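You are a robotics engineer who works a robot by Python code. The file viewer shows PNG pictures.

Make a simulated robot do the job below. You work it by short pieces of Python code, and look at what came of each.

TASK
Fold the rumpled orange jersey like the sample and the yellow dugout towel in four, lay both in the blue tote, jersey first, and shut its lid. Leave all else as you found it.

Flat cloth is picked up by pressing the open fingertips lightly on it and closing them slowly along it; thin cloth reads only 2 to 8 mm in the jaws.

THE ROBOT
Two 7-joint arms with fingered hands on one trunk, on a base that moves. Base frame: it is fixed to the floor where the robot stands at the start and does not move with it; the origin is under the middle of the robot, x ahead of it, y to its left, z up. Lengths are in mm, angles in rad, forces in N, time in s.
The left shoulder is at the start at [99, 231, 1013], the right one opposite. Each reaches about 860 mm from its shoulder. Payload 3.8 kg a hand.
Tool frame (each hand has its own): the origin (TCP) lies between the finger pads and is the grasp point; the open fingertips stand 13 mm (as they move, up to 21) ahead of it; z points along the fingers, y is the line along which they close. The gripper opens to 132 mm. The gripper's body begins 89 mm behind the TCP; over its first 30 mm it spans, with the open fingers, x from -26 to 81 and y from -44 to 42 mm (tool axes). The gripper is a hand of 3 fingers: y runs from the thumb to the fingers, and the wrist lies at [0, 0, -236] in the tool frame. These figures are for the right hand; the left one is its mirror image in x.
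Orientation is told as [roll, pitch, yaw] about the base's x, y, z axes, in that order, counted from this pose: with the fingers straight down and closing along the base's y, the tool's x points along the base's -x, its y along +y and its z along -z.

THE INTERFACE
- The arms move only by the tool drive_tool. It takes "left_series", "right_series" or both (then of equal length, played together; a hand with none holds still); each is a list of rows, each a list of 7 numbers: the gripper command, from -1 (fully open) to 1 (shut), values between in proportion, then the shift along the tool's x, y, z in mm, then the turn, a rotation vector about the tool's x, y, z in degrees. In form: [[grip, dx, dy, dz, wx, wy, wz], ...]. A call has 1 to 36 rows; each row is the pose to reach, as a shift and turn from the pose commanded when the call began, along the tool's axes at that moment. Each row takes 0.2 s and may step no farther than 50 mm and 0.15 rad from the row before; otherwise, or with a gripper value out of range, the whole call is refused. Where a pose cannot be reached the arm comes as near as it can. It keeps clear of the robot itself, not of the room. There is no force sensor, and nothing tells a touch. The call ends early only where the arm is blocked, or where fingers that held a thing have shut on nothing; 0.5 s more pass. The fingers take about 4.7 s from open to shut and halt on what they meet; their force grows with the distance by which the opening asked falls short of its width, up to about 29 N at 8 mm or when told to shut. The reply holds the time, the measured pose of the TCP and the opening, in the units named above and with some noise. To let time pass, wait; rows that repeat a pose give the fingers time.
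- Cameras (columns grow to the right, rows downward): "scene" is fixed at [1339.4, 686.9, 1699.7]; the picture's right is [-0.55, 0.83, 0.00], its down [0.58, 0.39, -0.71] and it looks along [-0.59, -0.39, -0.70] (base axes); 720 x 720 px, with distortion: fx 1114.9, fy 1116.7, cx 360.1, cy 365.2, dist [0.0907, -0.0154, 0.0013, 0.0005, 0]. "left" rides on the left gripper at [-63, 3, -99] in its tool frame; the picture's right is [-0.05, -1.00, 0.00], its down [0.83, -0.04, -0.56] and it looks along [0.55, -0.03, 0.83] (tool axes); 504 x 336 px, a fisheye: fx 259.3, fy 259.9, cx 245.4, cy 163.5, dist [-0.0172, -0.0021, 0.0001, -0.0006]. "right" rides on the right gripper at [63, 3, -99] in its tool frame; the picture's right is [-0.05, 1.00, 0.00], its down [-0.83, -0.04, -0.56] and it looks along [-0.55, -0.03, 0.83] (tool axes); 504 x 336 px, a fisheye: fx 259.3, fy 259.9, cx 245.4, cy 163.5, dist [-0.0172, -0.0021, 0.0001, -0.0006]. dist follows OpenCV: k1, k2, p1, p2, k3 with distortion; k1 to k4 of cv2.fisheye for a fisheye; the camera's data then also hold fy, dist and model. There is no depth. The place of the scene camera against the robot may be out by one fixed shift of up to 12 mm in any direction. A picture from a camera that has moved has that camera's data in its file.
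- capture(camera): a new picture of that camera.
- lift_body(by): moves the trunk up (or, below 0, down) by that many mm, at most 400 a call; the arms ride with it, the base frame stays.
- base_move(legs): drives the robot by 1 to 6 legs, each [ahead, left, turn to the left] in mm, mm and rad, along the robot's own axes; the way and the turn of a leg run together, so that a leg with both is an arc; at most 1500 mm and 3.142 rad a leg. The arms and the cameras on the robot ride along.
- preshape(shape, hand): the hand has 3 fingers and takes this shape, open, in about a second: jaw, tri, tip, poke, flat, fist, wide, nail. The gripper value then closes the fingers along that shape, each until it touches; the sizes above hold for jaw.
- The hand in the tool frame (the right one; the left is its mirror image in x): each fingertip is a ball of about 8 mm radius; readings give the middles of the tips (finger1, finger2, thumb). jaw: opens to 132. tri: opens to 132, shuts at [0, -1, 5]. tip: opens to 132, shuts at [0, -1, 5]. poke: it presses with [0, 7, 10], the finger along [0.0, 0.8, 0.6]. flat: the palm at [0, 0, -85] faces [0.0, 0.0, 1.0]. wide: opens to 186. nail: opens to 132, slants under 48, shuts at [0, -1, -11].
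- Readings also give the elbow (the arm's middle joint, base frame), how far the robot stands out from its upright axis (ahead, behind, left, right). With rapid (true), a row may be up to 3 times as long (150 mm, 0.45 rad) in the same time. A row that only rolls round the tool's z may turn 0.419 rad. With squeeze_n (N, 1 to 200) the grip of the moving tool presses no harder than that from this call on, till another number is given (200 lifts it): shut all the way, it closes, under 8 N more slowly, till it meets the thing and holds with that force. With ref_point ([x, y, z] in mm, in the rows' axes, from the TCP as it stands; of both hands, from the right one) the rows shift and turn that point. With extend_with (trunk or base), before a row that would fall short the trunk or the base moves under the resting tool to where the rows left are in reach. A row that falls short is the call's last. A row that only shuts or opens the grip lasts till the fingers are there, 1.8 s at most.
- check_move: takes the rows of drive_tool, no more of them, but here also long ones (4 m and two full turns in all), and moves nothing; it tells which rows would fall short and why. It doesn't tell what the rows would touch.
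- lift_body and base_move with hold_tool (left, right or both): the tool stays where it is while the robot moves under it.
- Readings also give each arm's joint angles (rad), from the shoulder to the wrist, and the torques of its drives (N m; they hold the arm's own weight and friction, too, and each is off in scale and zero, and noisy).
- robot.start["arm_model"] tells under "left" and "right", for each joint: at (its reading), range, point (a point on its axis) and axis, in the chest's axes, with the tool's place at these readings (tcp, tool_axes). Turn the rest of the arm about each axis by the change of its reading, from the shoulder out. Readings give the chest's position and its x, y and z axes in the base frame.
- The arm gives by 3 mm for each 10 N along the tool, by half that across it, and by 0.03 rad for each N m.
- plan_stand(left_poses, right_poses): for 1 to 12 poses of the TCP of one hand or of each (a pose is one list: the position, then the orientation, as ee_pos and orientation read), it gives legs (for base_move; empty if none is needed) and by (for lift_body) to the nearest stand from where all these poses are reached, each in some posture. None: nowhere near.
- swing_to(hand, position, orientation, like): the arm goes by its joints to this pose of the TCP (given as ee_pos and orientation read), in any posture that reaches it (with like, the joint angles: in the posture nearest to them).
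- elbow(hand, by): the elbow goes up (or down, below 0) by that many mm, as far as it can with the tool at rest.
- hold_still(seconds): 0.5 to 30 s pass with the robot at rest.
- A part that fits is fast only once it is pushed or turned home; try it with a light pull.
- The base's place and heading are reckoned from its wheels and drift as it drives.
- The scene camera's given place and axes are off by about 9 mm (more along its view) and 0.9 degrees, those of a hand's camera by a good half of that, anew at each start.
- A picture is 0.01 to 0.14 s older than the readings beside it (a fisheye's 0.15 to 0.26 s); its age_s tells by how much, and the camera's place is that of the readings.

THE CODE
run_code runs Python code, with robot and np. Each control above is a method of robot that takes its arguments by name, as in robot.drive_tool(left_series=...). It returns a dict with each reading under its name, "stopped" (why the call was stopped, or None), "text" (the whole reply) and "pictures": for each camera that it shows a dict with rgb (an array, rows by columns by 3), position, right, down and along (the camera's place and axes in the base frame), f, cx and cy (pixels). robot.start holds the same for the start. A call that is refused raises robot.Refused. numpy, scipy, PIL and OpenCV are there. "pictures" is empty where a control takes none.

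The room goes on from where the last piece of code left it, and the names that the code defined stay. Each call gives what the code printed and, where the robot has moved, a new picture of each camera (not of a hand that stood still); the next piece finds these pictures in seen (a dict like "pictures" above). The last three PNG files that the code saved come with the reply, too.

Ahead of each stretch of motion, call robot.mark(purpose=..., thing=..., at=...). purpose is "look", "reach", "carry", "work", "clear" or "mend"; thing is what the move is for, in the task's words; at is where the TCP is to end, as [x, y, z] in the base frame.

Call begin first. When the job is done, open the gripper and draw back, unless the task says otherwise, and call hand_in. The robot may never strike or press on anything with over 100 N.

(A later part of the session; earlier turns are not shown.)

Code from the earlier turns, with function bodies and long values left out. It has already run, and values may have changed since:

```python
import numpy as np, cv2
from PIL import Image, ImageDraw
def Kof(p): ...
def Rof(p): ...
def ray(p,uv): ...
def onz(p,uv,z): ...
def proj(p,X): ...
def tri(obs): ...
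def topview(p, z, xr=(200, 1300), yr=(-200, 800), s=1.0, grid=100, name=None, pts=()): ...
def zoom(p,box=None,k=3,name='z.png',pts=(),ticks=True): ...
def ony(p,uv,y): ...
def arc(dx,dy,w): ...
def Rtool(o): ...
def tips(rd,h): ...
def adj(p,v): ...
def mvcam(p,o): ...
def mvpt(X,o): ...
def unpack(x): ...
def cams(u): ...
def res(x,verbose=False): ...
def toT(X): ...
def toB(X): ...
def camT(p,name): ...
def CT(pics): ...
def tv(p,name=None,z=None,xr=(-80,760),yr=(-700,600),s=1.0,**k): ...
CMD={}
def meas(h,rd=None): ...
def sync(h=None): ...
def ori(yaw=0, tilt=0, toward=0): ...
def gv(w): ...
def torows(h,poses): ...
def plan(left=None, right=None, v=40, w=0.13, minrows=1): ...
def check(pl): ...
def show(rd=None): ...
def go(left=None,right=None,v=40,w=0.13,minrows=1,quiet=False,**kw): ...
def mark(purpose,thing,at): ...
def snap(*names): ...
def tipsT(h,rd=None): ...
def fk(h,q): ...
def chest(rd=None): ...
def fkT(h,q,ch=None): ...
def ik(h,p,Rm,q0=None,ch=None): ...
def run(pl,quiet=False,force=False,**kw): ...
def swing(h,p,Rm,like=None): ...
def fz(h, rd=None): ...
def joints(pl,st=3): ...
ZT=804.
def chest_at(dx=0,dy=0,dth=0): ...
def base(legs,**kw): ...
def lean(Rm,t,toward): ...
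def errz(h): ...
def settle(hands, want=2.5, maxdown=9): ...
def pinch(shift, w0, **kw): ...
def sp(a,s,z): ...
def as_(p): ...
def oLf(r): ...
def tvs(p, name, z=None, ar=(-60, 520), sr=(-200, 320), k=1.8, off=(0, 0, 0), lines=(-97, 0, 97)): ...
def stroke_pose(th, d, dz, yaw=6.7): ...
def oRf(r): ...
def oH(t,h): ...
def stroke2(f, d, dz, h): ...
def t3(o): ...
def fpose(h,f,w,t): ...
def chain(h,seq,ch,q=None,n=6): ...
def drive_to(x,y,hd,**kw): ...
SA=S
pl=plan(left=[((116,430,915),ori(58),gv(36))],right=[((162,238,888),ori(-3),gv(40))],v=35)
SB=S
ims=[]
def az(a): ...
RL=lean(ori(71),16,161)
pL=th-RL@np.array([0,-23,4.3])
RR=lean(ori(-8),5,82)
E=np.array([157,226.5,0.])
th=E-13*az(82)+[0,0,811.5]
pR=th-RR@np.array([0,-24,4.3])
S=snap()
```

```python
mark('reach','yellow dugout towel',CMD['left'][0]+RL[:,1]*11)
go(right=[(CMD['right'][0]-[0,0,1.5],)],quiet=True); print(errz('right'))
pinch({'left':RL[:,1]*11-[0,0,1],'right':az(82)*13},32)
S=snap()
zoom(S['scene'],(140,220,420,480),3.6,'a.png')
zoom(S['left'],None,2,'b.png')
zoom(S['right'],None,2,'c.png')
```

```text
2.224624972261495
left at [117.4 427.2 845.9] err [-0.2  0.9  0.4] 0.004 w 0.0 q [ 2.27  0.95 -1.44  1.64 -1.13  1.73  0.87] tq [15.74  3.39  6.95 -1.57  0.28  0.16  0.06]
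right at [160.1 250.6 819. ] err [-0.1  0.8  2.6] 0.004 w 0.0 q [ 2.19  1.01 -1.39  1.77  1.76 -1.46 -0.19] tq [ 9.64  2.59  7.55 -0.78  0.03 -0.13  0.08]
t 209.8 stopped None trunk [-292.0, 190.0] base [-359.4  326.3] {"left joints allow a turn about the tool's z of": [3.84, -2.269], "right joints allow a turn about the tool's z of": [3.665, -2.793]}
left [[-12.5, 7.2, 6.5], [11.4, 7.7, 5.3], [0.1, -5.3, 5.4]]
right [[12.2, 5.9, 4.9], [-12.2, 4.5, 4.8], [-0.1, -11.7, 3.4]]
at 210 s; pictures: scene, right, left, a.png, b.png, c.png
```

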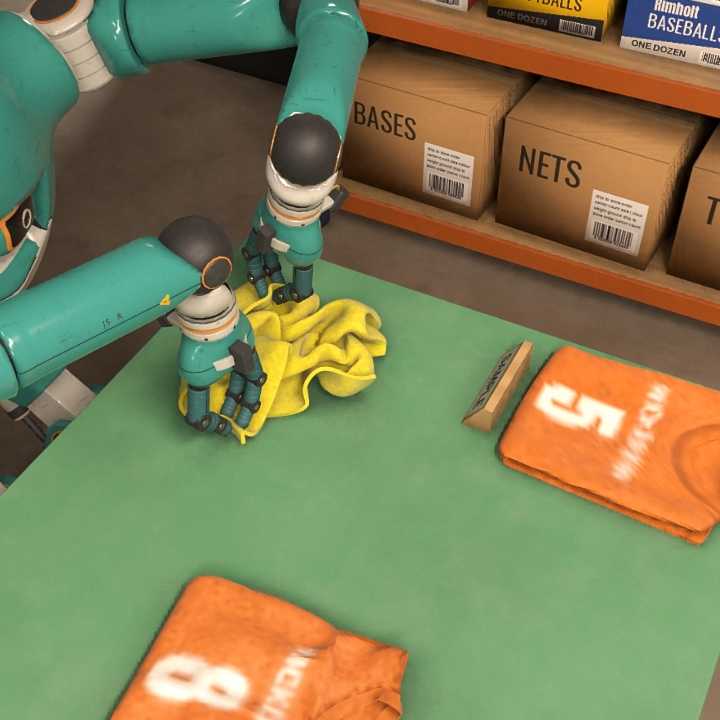

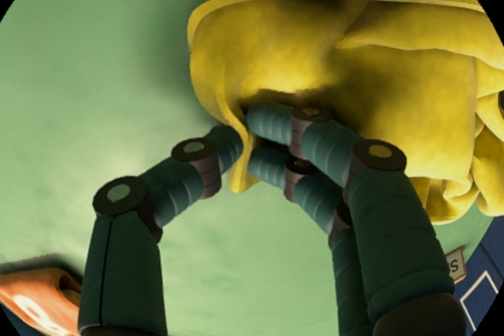

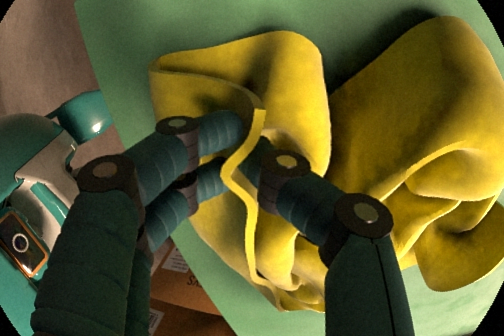

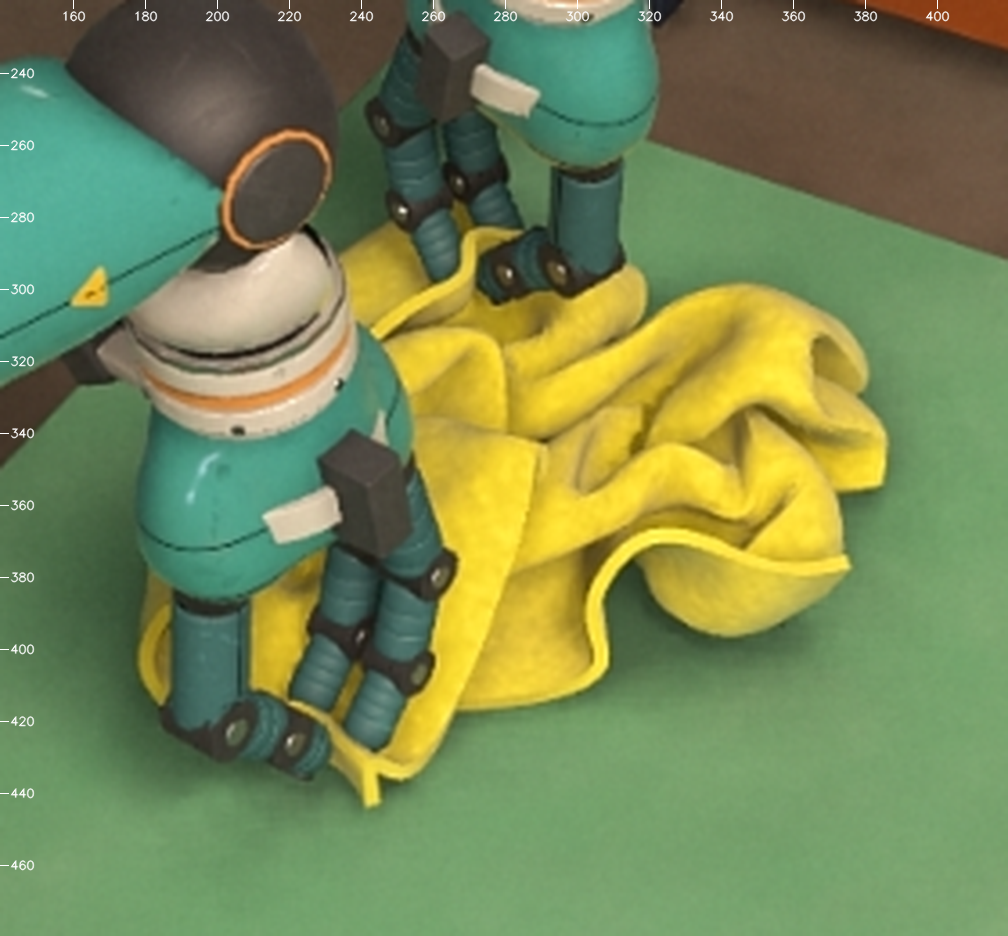

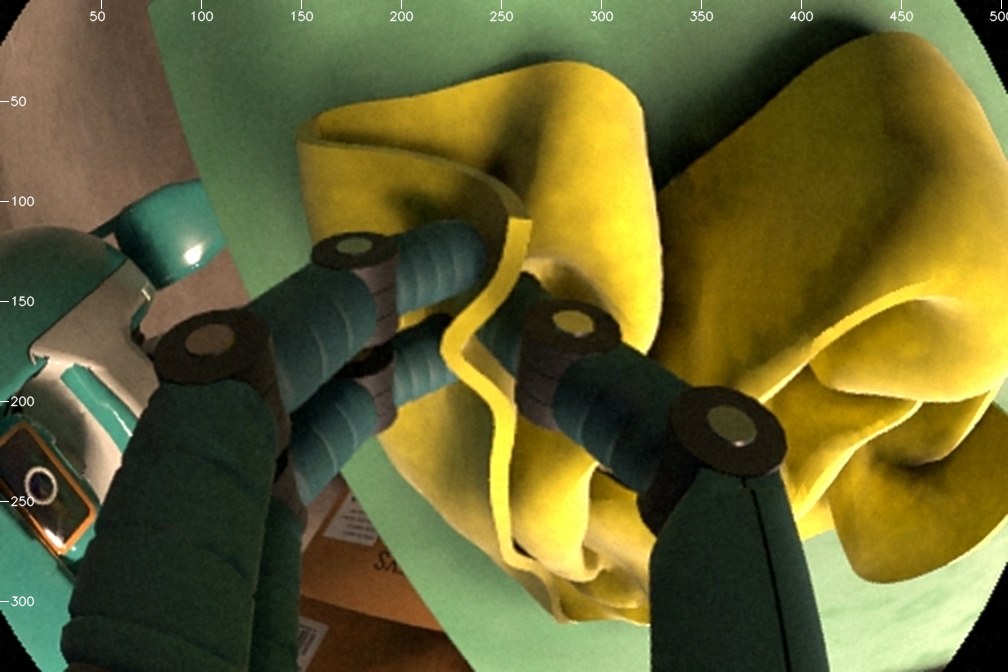

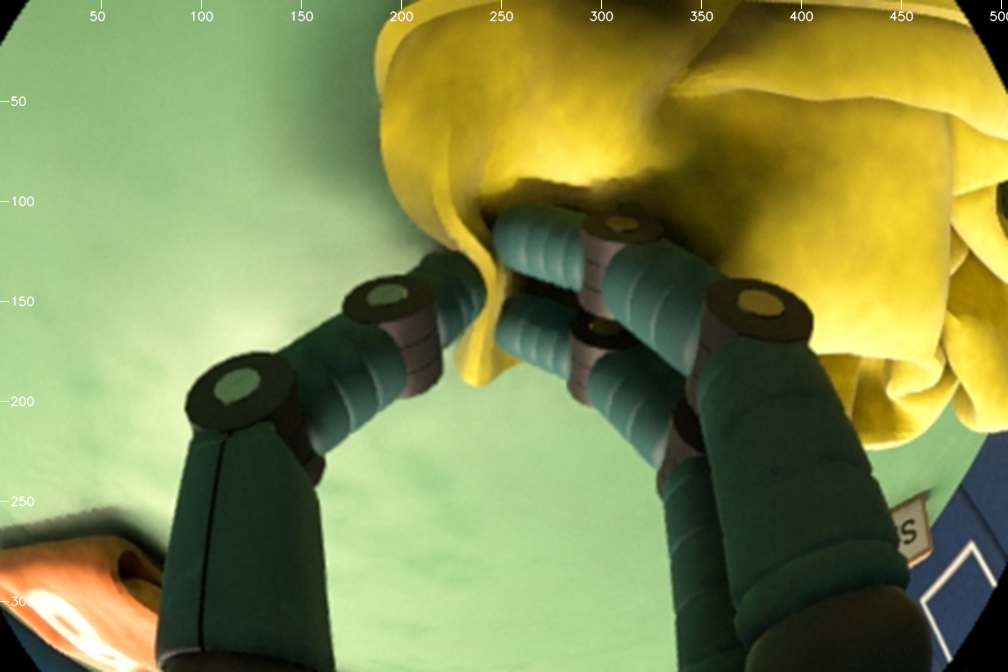

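```python
mark('work','yellow dugout towel',[70,440,1040])
pl=plan(left=[((115,430,890),ori(78,10,161)),((100,438,960),ori(86,3,0)),((70,442,1040),ori(90,8,0))],
        right=[((155,245,865),ori(-15)),((120,222,950),ori(-55,3,0)),((70,205,1040),ori(-90,8,0))],v=28)
print(len(pl['left']),check(pl)); run(pl)
S=snap()
zoom(S['scene'],(0,0,480,520),2,'a.png')
zoom(S['left'],None,2,'b.png')
zoom(S['right'],None,2,'c.png')
```

```text
12 every row is in reach
left fingertips at the last pose, as now bent (base frame): [[513.0, -3.0, 1033.0], [537.0, -1.0, 1034.0], [524.0, 11.0, 1036.0]]
right fingertips at the last pose, as now bent (base frame): [[747.0, 36.0, 1036.0], [771.0, 36.0, 1036.0], [761.0, 19.0, 1035.0]]
left at [  69.8  442.6 1039.8] err [-0.2  0.6 -0.2] 0.005 w 0.0 q [ 2.63  1.18 -1.24  1.88 -1.06  1.83  1.37] tq [12.47  1.92  6.29 -3.25 -0.06  0.03  0.05]
right at [  69.4  205.8 1039.9] err [-0.6  0.8 -0.1] 0.006 w 0.3 q [ 2.71  1.19 -1.35  1.89  2.11 -1.78  1.35] tq [ 9.01 -0.29  7.87 -2.79 -0.09  0.22  0.12]
t 212.8 stopped None trunk [-292.0, 190.0] base [-359.4  326.3] {"left joints allow a turn about the tool's z of": [4.363, -1.745], "right joints allow a turn about the tool's z of": [1.745, -4.363]}
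at 213 s; pictures: scene, right, left, a.png, b.png, c.png
```

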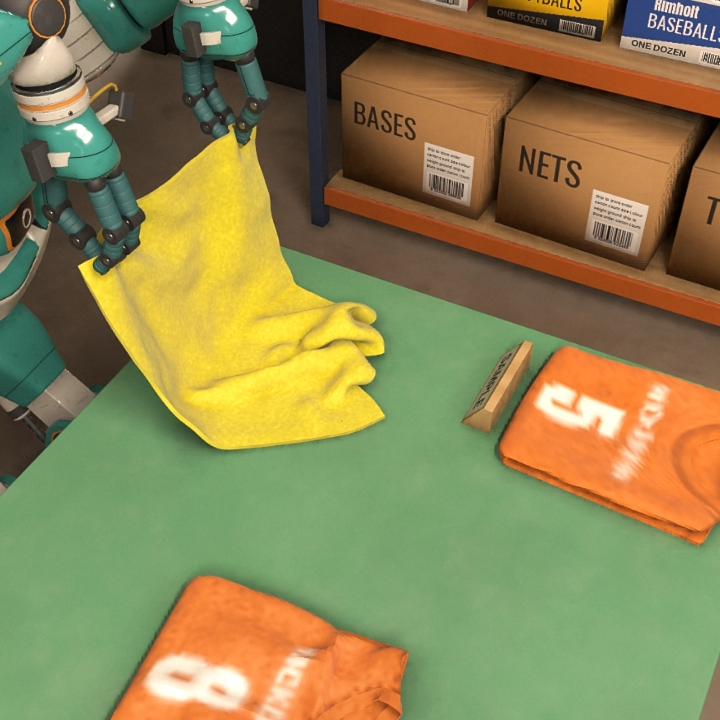

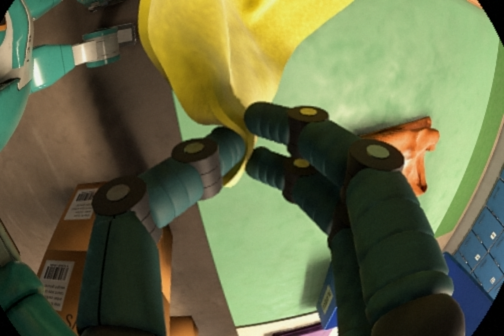

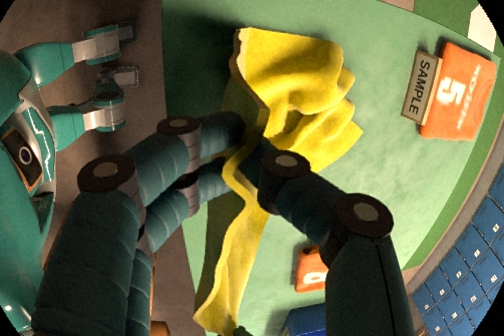

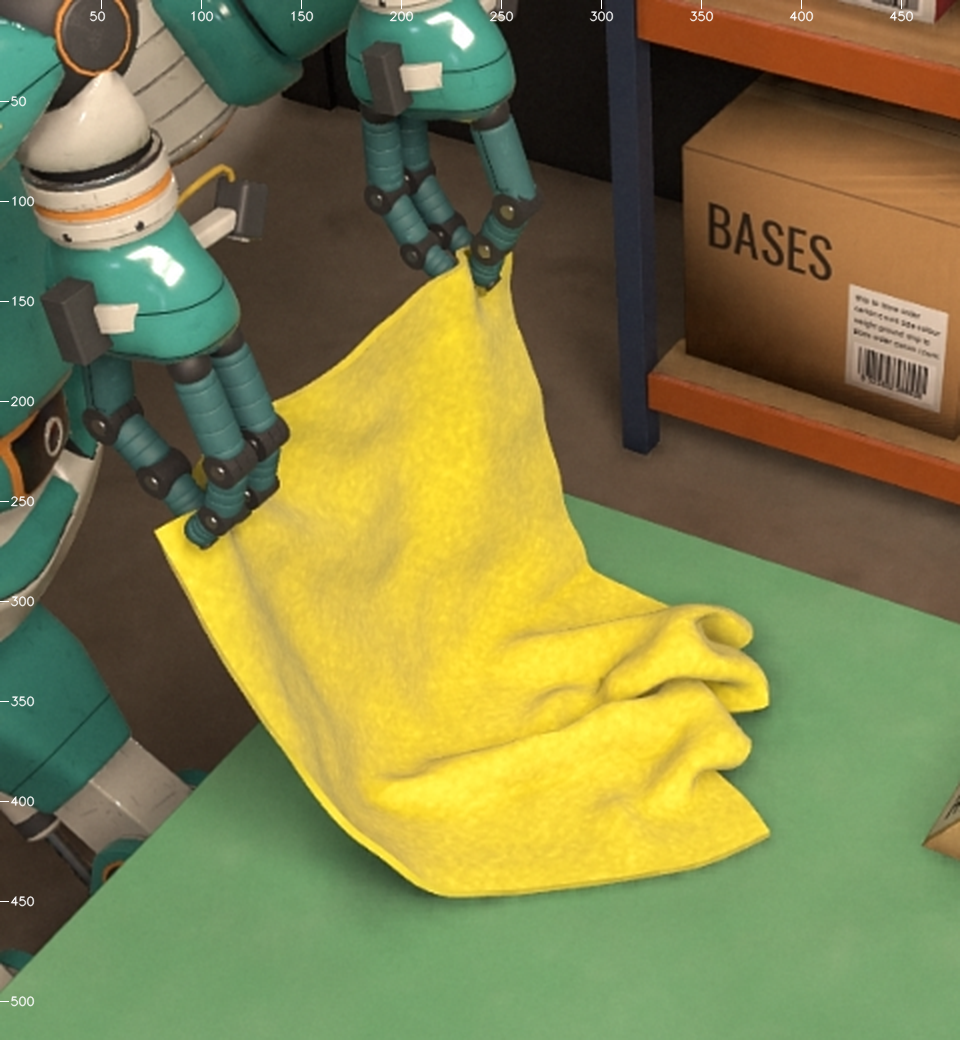

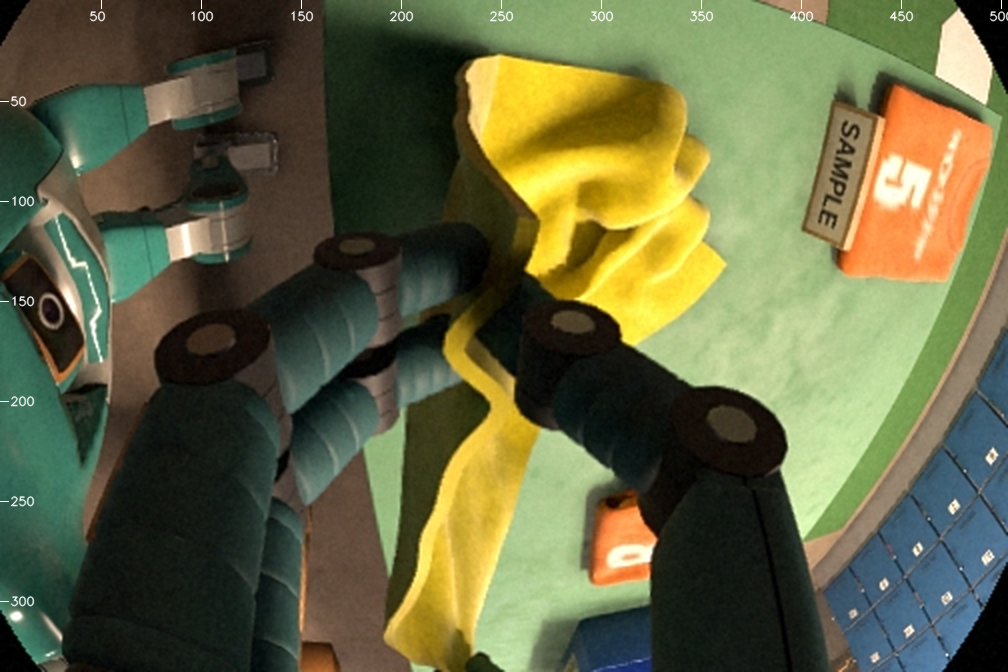

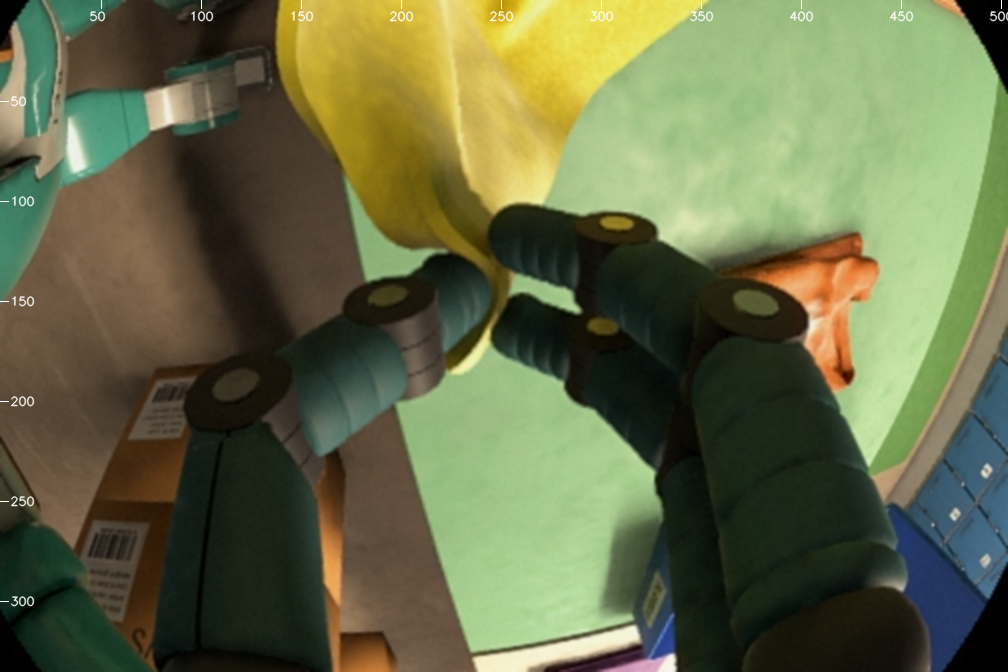

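```python
sc=S['scene']
def onx(p,uv,x):
    d=ray(p,uv)[0]; o=np.array(p['position']); return o+d*(x-o[0])/d[0]
print('T1',onx(sc,(78,264),66),'T3',onx(sc,(255,126),75))
print('T4',onz(sc,(384,416),810),'touch',onz(sc,(222,447),808),onz(sc,(294,283),810))
print('top edge',[onx(sc,u,55).round(0).tolist() for u in [(98,231),(140,199),(170,181),(200,153),(228,130)]])
ch=chest()
for X,z,t in [(330,1275,45),(330,1275,60),(300,1275,60),(330,1275,75)]:
    print(X,z,t)
    chain('left',[(CMD['left'][0],CMD['left'][1]),((200,450,1170),ori(90,t*.6,0)),((X,450,z),ori(90,t,0))],ch)
    chain('right',[(CMD['right'][0],CMD['right'][1]),((200,200,1170),ori(-90,t*.6,0)),((X,200,z),ori(-90,t,0))],ch)
zoom(sc,(50,100,290,320),4.4,'a.png')
```

```text
T1 [  66.   178.5 1048.2] T3 [  75.   473.7 1031.1]
T4 [305.1 335.5 810. ] touch [170.7 218.  808. ] [105.5 484.8 810. ]
top edge [[55.0, 224.0, 1051.0], [55.0, 290.0, 1045.0], [55.0, 340.0, 1036.0], [55.0, 396.0, 1036.0], [55.0, 450.0, 1033.0]]
330 1275 45
left [ 200  450 1170] [2.79, 1.02, -1.28, 1.35, -1.42, 1.88, 0.96] 0.0
left [ 330  450 1275] [2.89, 0.68, -1.37, 0.55, -1.69, 1.61, 0.46] 0.0
right [ 200  200 1170] [2.84, 1.02, -1.38, 1.35, 1.77, -1.83, 0.95] 0.0
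right [ 330  200 1275] [2.91, 0.68, -1.45, 0.54, 1.52, -1.59, 0.46] 0.0
330 1275 60
left [ 200  450 1170] [2.78, 1.09, -1.27, 1.54, -1.51, 1.79, 1.05] 0.0
left [ 330  450 1275] [2.81, 0.94, -1.33, 1.15, -1.87, 1.45, 0.79] 0.0
right [ 200  200 1170] [2.84, 1.1, -1.36, 1.54, 1.68, -1.74, 1.04] 0.0
right [ 330  200 1275] [2.85, 0.94, -1.42, 1.15, 1.33, -1.41, 0.8] 0.0
300 1275 60
left [ 200  450 1170] [2.78, 1.09, -1.27, 1.54, -1.51, 1.79, 1.05] 0.0
left [ 300  450 1275] [2.82, 1.0, -1.32, 1.28, -1.86, 1.51, 0.86] 0.0
right [ 200  200 1170] [2.84, 1.1, -1.36, 1.54, 1.68, -1.74, 1.04] 0.0
right [ 300  200 1275] [2.87, 1.0, -1.41, 1.28, 1.34, -1.47, 0.87] 0.0
330 1275 75
left [ 200  450 1170] [2.77, 1.15, -1.26, 1.72, -1.62, 1.72, 1.14] 0.0
left [ 330  450 1275] [2.73, 1.07, -1.34, 1.48, -2.12, 1.32, 1.03] 0.0
right [ 200  200 1170] [2.83, 1.16, -1.36, 1.71, 1.56, -1.66, 1.14] 0.0
right [ 330  200 1275] [2.79, 1.07, -1.43, 1.48, 1.06, -1.28, 1.06] 0.0
at 213 s; pictures: a.png
```

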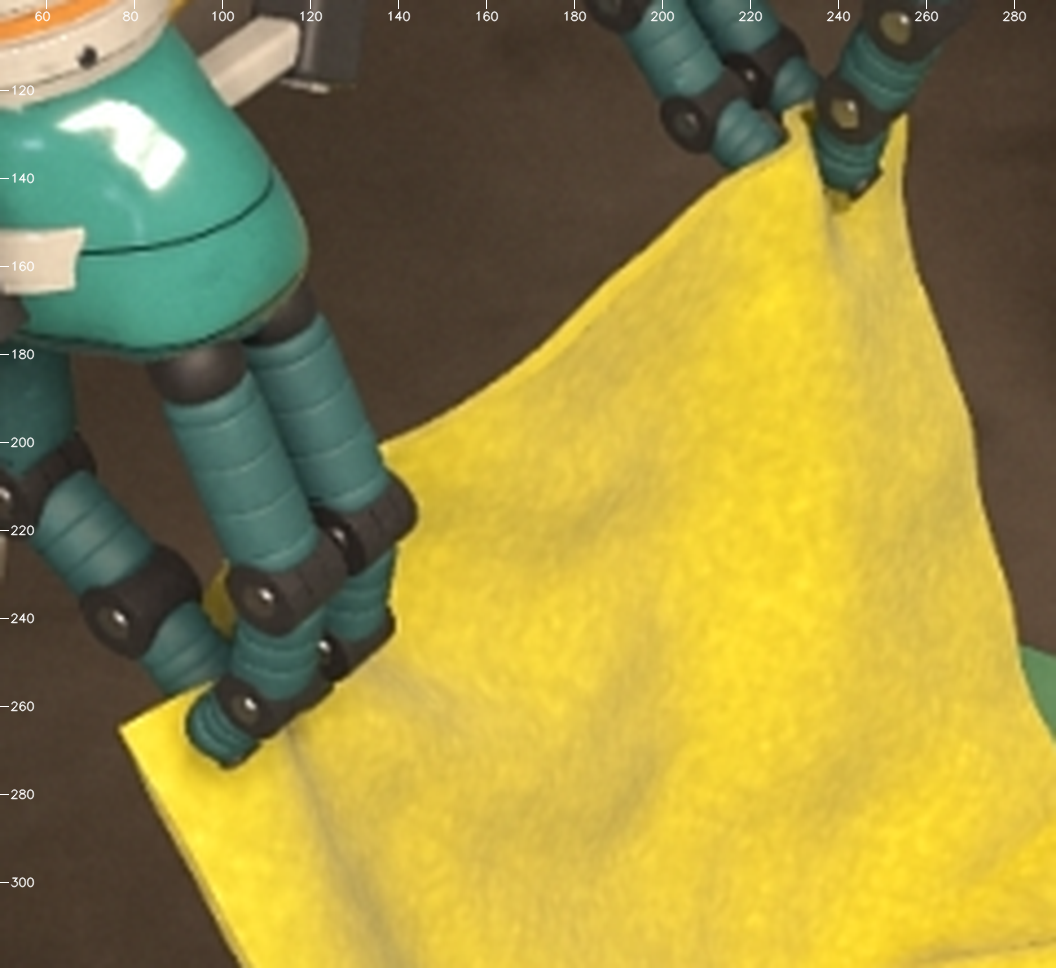

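```python
mark('work','yellow dugout towel',[290,447,1280])
pl=plan(left=[((190,445,1175),ori(90,40,0)),((290,447,1280),ori(90,62,0))],
        right=[((190,203,1175),ori(-90,40,0)),((290,203,1280),ori(-90,62,0))],v=[32,22])
print(len(pl['left']),check(pl)); run(pl)
S=snap()
zoom(S['scene'],None,1.4,'a.png')
zoom(S['left'],None,2,'b.png')
zoom(S['right'],None,2,'c.png')
```

```text
13 every row is in reach
left fingertips at the last pose, as now bent (base frame): [[483.0, 223.0, 1271.0], [507.0, 225.0, 1271.0], [494.0, 230.0, 1283.0]]
right fingertips at the last pose, as now bent (base frame): [[724.0, 255.0, 1282.0], [748.0, 256.0, 1282.0], [737.0, 248.0, 1269.0]]
left at [ 289.4  447.8 1279.9] err [-0.6  0.8 -0.1] 0.005 w 0.0 q [ 2.76  0.99 -1.18  1.35 -1.96  1.58  0.88] tq [13.59  2.54  5.84 -2.36 -0.7  -0.61  0.07]
right at [ 289.   204.7 1280.8] err [-1.   1.7  0.8] 0.003 w 0.7 q [ 2.73  0.98 -1.13  1.33  1.16 -1.6   0.87] tq [10.16  1.13  6.73 -1.53 -0.51  0.92  0.14]
t 216.9 stopped None trunk [-292.0, 190.0] base [-359.4  326.3] {"left joints allow a turn about the tool's z of": [3.84, -2.443], "right joints allow a turn about the tool's z of": [2.618, -3.84]}
at 217 s; pictures: scene, right, left, a.png, b.png, c.png
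```

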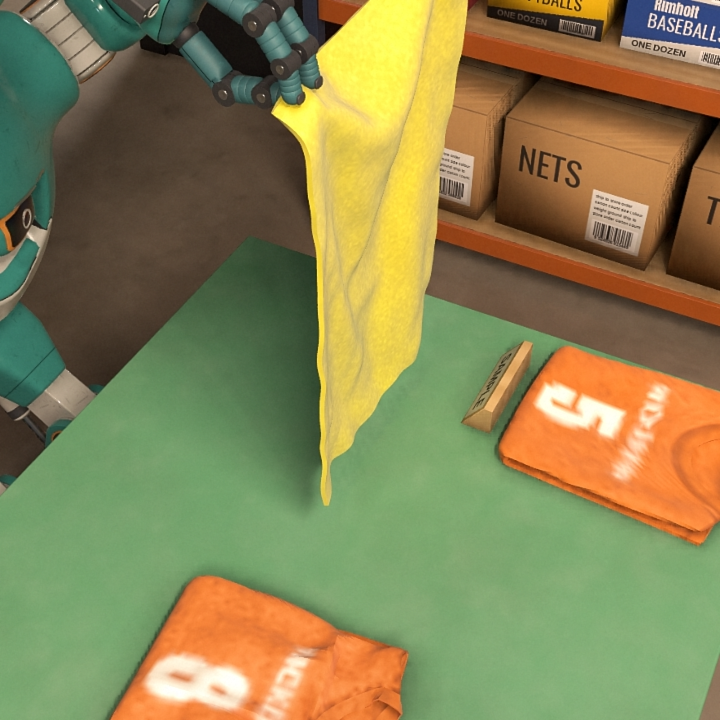

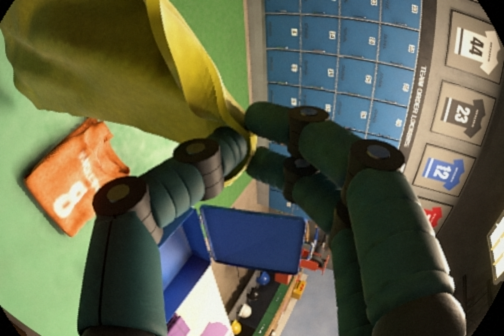

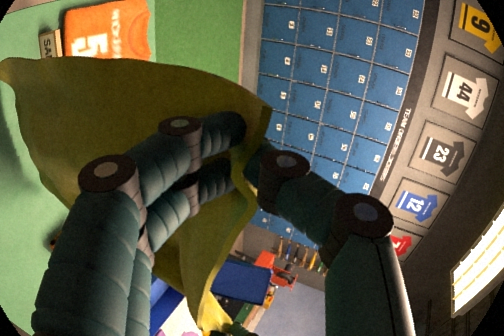

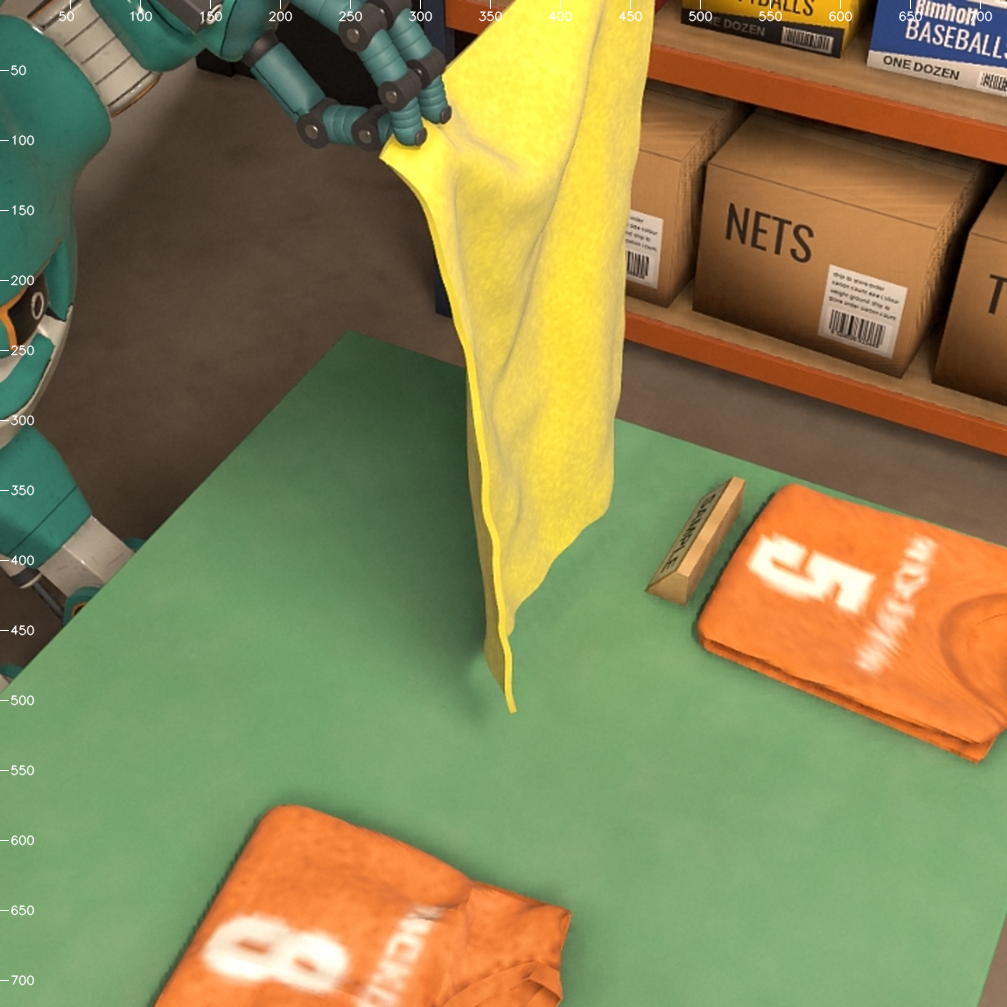

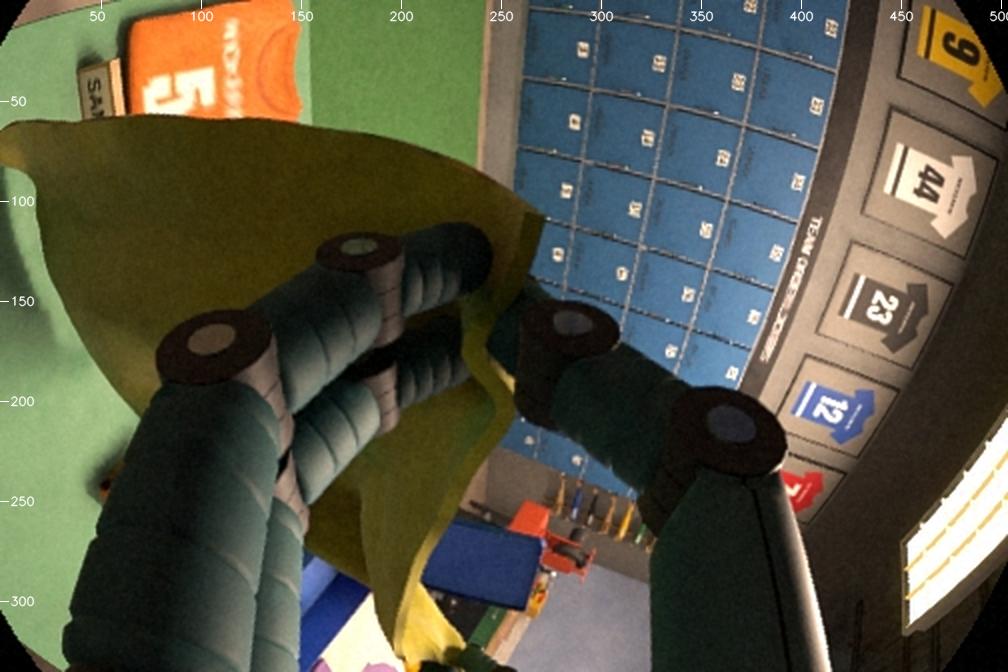

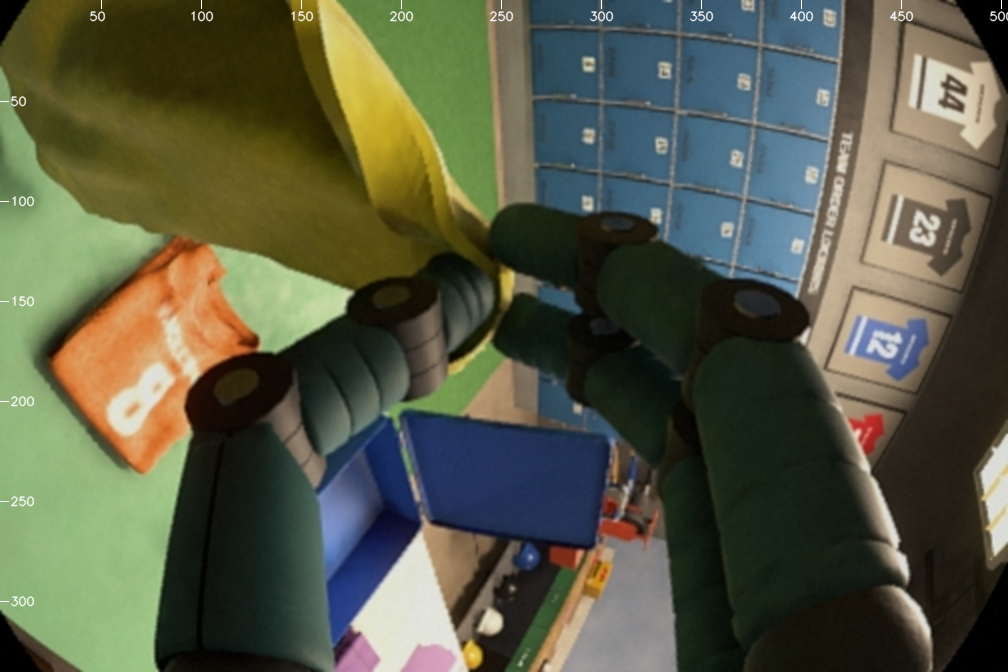

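```python
SH=S
print(tri([(S['scene'],(367,509)),(S['right'],(43,105))]))
print(tri([(S['scene'],(436,364)),(S['left'],(0,64))]))
for u in [(367,509),(436,364)]: print([onz(S['scene'],u,z).round(0).tolist() for z in (820,835,850)])
S=snap('scene'); zoom(S['scene'],(280,300,480,540),4,'a.png')
```

```text
(array([348.6, 182.5, 841.6]), [13.2, 13.2])
(array([298.8, 475.2, 764.2]), [5.8, 5.8])
[[351.0, 206.0, 820.0], [356.0, 196.0, 835.0], [362.0, 185.0, 850.0]]
[[326.0, 426.0, 820.0], [331.0, 411.0, 835.0], [337.0, 397.0, 850.0]]
at 220 s; pictures: a.png
```

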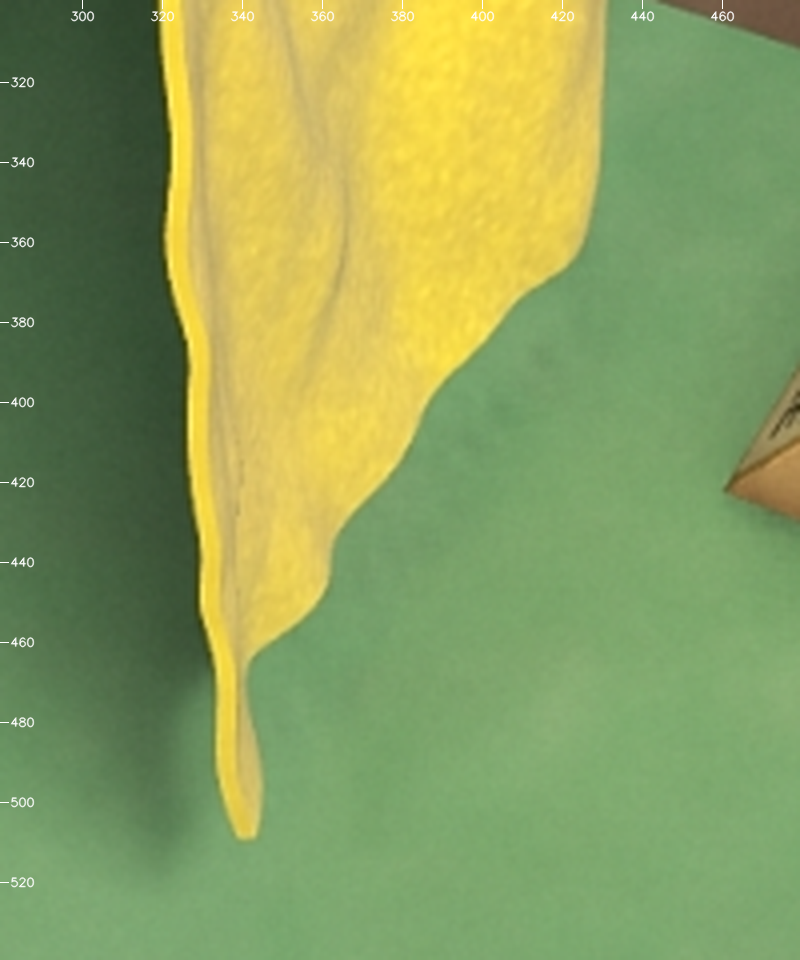

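```python
mark('work','yellow dugout towel',[25,447,1040])
W=[(250,1245,56),(165,1185,45),(85,1115,30),(25,1040,18)]
pl=plan(left=[((x,447,z),ori(90,t,0)) for x,z,t in W],right=[((x,203,z),ori(-90,t,0)) for x,z,t in W],v=26)
print(len(pl['left']),check(pl)); run(pl)
S=snap()
zoom(S['scene'],(0,60,560,620),1.8,'a.png')
tv(S['scene'],'b.png',z=ZT+4,xr=(-20,440),yr=(100,560),s=2,grid=50)
zoom(S['left'],None,2,'c.png')
```

```text
14 every row is in reach
left fingertips at the last pose, as now bent (base frame): [[513.0, -46.0, 1032.0], [537.0, -45.0, 1033.0], [524.0, -34.0, 1037.0]]
right fingertips at the last pose, as now bent (base frame): [[754.0, -9.0, 1037.0], [778.0, -8.0, 1038.0], [768.0, -22.0, 1034.0]]
left at [  24.3  447.8 1039.8] err [-0.7  0.8 -0.2] 0.005 w 0.0 q [ 2.58  1.22 -1.02  2.15 -1.1   1.87  1.61] tq [ 9.9   1.87  5.26 -4.18 -0.12  0.02  0.  ]
right at [  24.7  204.  1040.1] err [-0.3  1.   0.1] 0.003 w 0.7 q [ 2.6   1.21 -1.04  2.14  2.04 -1.85  1.6 ] tq [ 7.5  -0.77  6.28 -3.41 -0.15  0.14  0.1 ]
t 223.7 stopped None trunk [-292.0, 190.0] base [-359.4  326.3] {"left joints allow a turn about the tool's z of": [4.538, -1.396], "right joints allow a turn about the tool's z of": [1.396, -4.538]}
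at 224 s; pictures: scene, right, left, a.png, b.png, c.png
```

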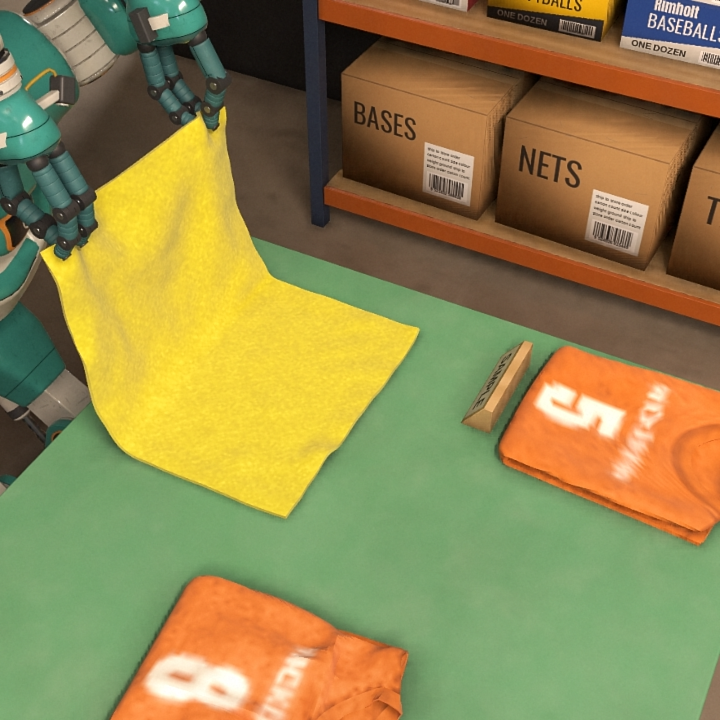

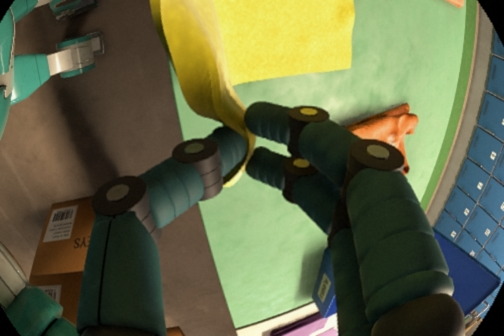

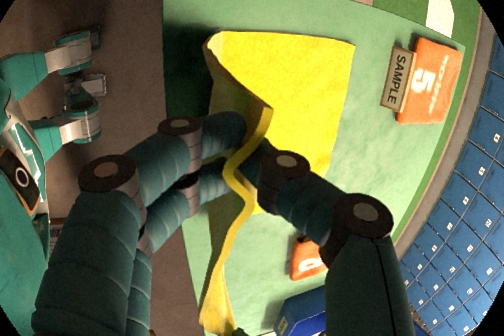

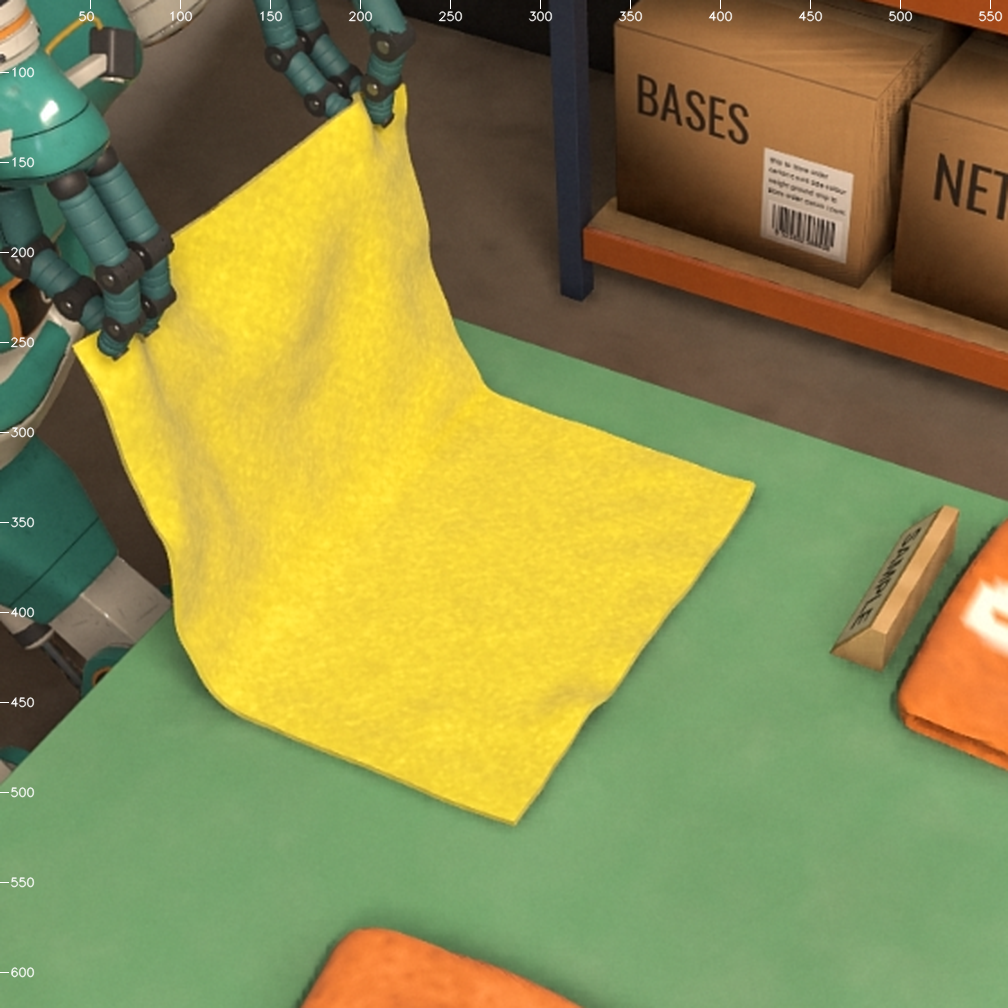

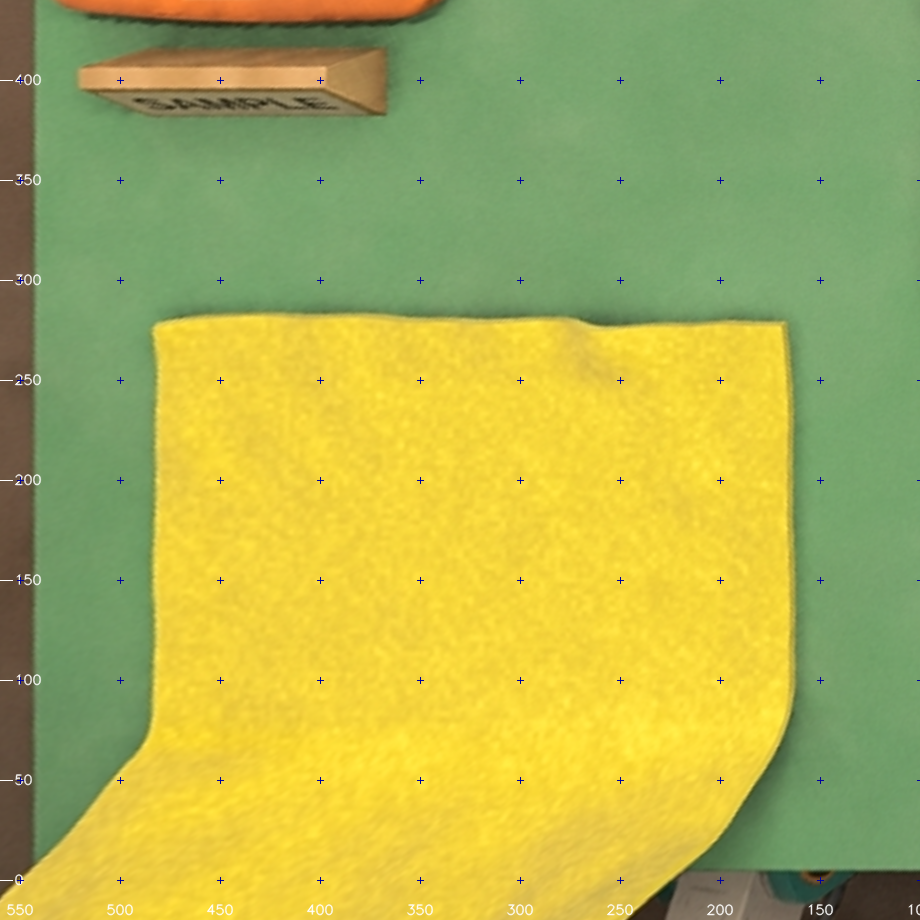

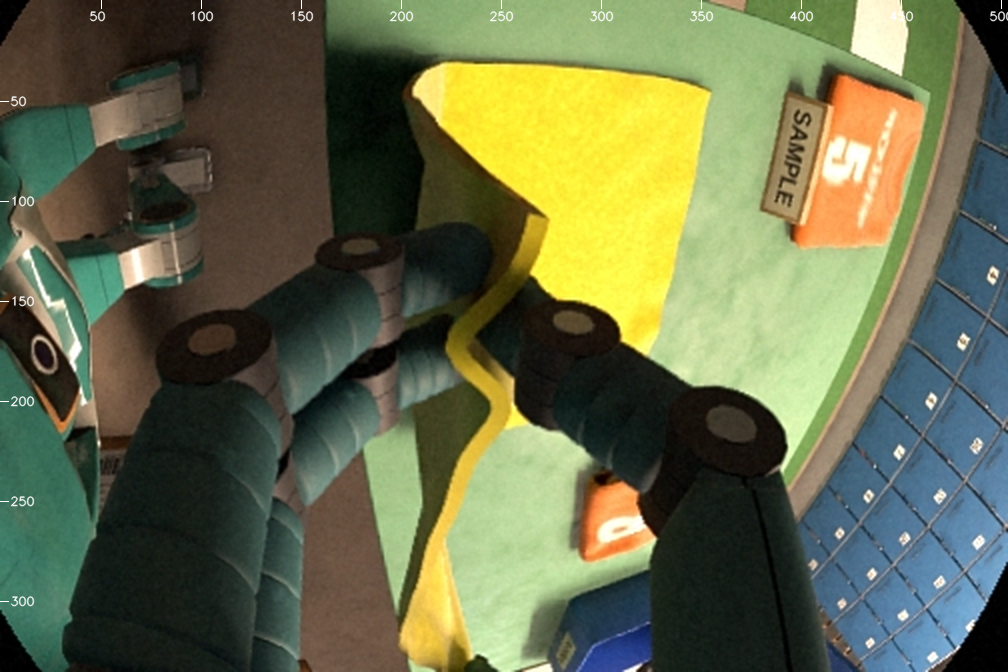

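```python
mark('work','yellow dugout towel',[252,450,845])
W=[(42,1008,12),(120,997,2),(195,946,-8),(236,885,-14),(252,845,-15)]
yl=[447,448,449,450,450]; yr=[202,201,200,199,198]
pl=plan(left=[((x,y,z),ori(90,t,0)) for (x,z,t),y in zip(W,yl)],right=[((x,y,z),ori(-90,t,0)) for (x,z,t),y in zip(W,yr)],v=[22,26,26,22,14])
print(len(pl['left']),check(pl)); run(pl)
S=snap()
zoom(S['scene'],(40,160,520,600),2.1,'a.png')
Image.fromarray(np.hstack([tv(S[n],None,z=ZT+8,xr=(-20,360),yr=(120,530),s=1.3,grid=50) for n in('left','scene','right')])).save('b.png')
Image.fromarray(np.vstack([zoom(S['left'],None,1.8,None),zoom(S['right'],None,1.8,None)])).save('c.png')
```

```text
15 every row is in reach
left fingertips at the last pose, as now bent (base frame): [[485.0, 176.0, 842.0], [509.0, 178.0, 842.0], [496.0, 189.0, 839.0]]
right fingertips at the last pose, as now bent (base frame): [[734.0, 215.0, 839.0], [758.0, 216.0, 840.0], [748.0, 202.0, 845.0]]
left at [251.3 450.8 844.7] err [-0.7  0.8 -0.3] 0.003 w 0.0 q [ 2.26  0.74 -1.5   0.9  -1.19  1.81  0.67] tq [18.29  4.91  5.64 -1.87  0.27  0.29 -0.02]
right at [251.6 198.4 844.9] err [-0.4  0.4 -0.1] 0.004 w 0.7 q [ 2.24  0.74 -1.46  0.9   1.92 -1.82  0.67] tq [13.95  3.43  7.38 -0.71  0.08 -0.16  0.08]
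t 228.6 stopped None trunk [-292.0, 190.0] base [-359.4  326.3] {"left joints allow a turn about the tool's z of": [3.665, -2.443], "right joints allow a turn about the tool's z of": [2.443, -3.665]}
at 229 s; pictures: scene, right, left, a.png, b.png, c.png
```

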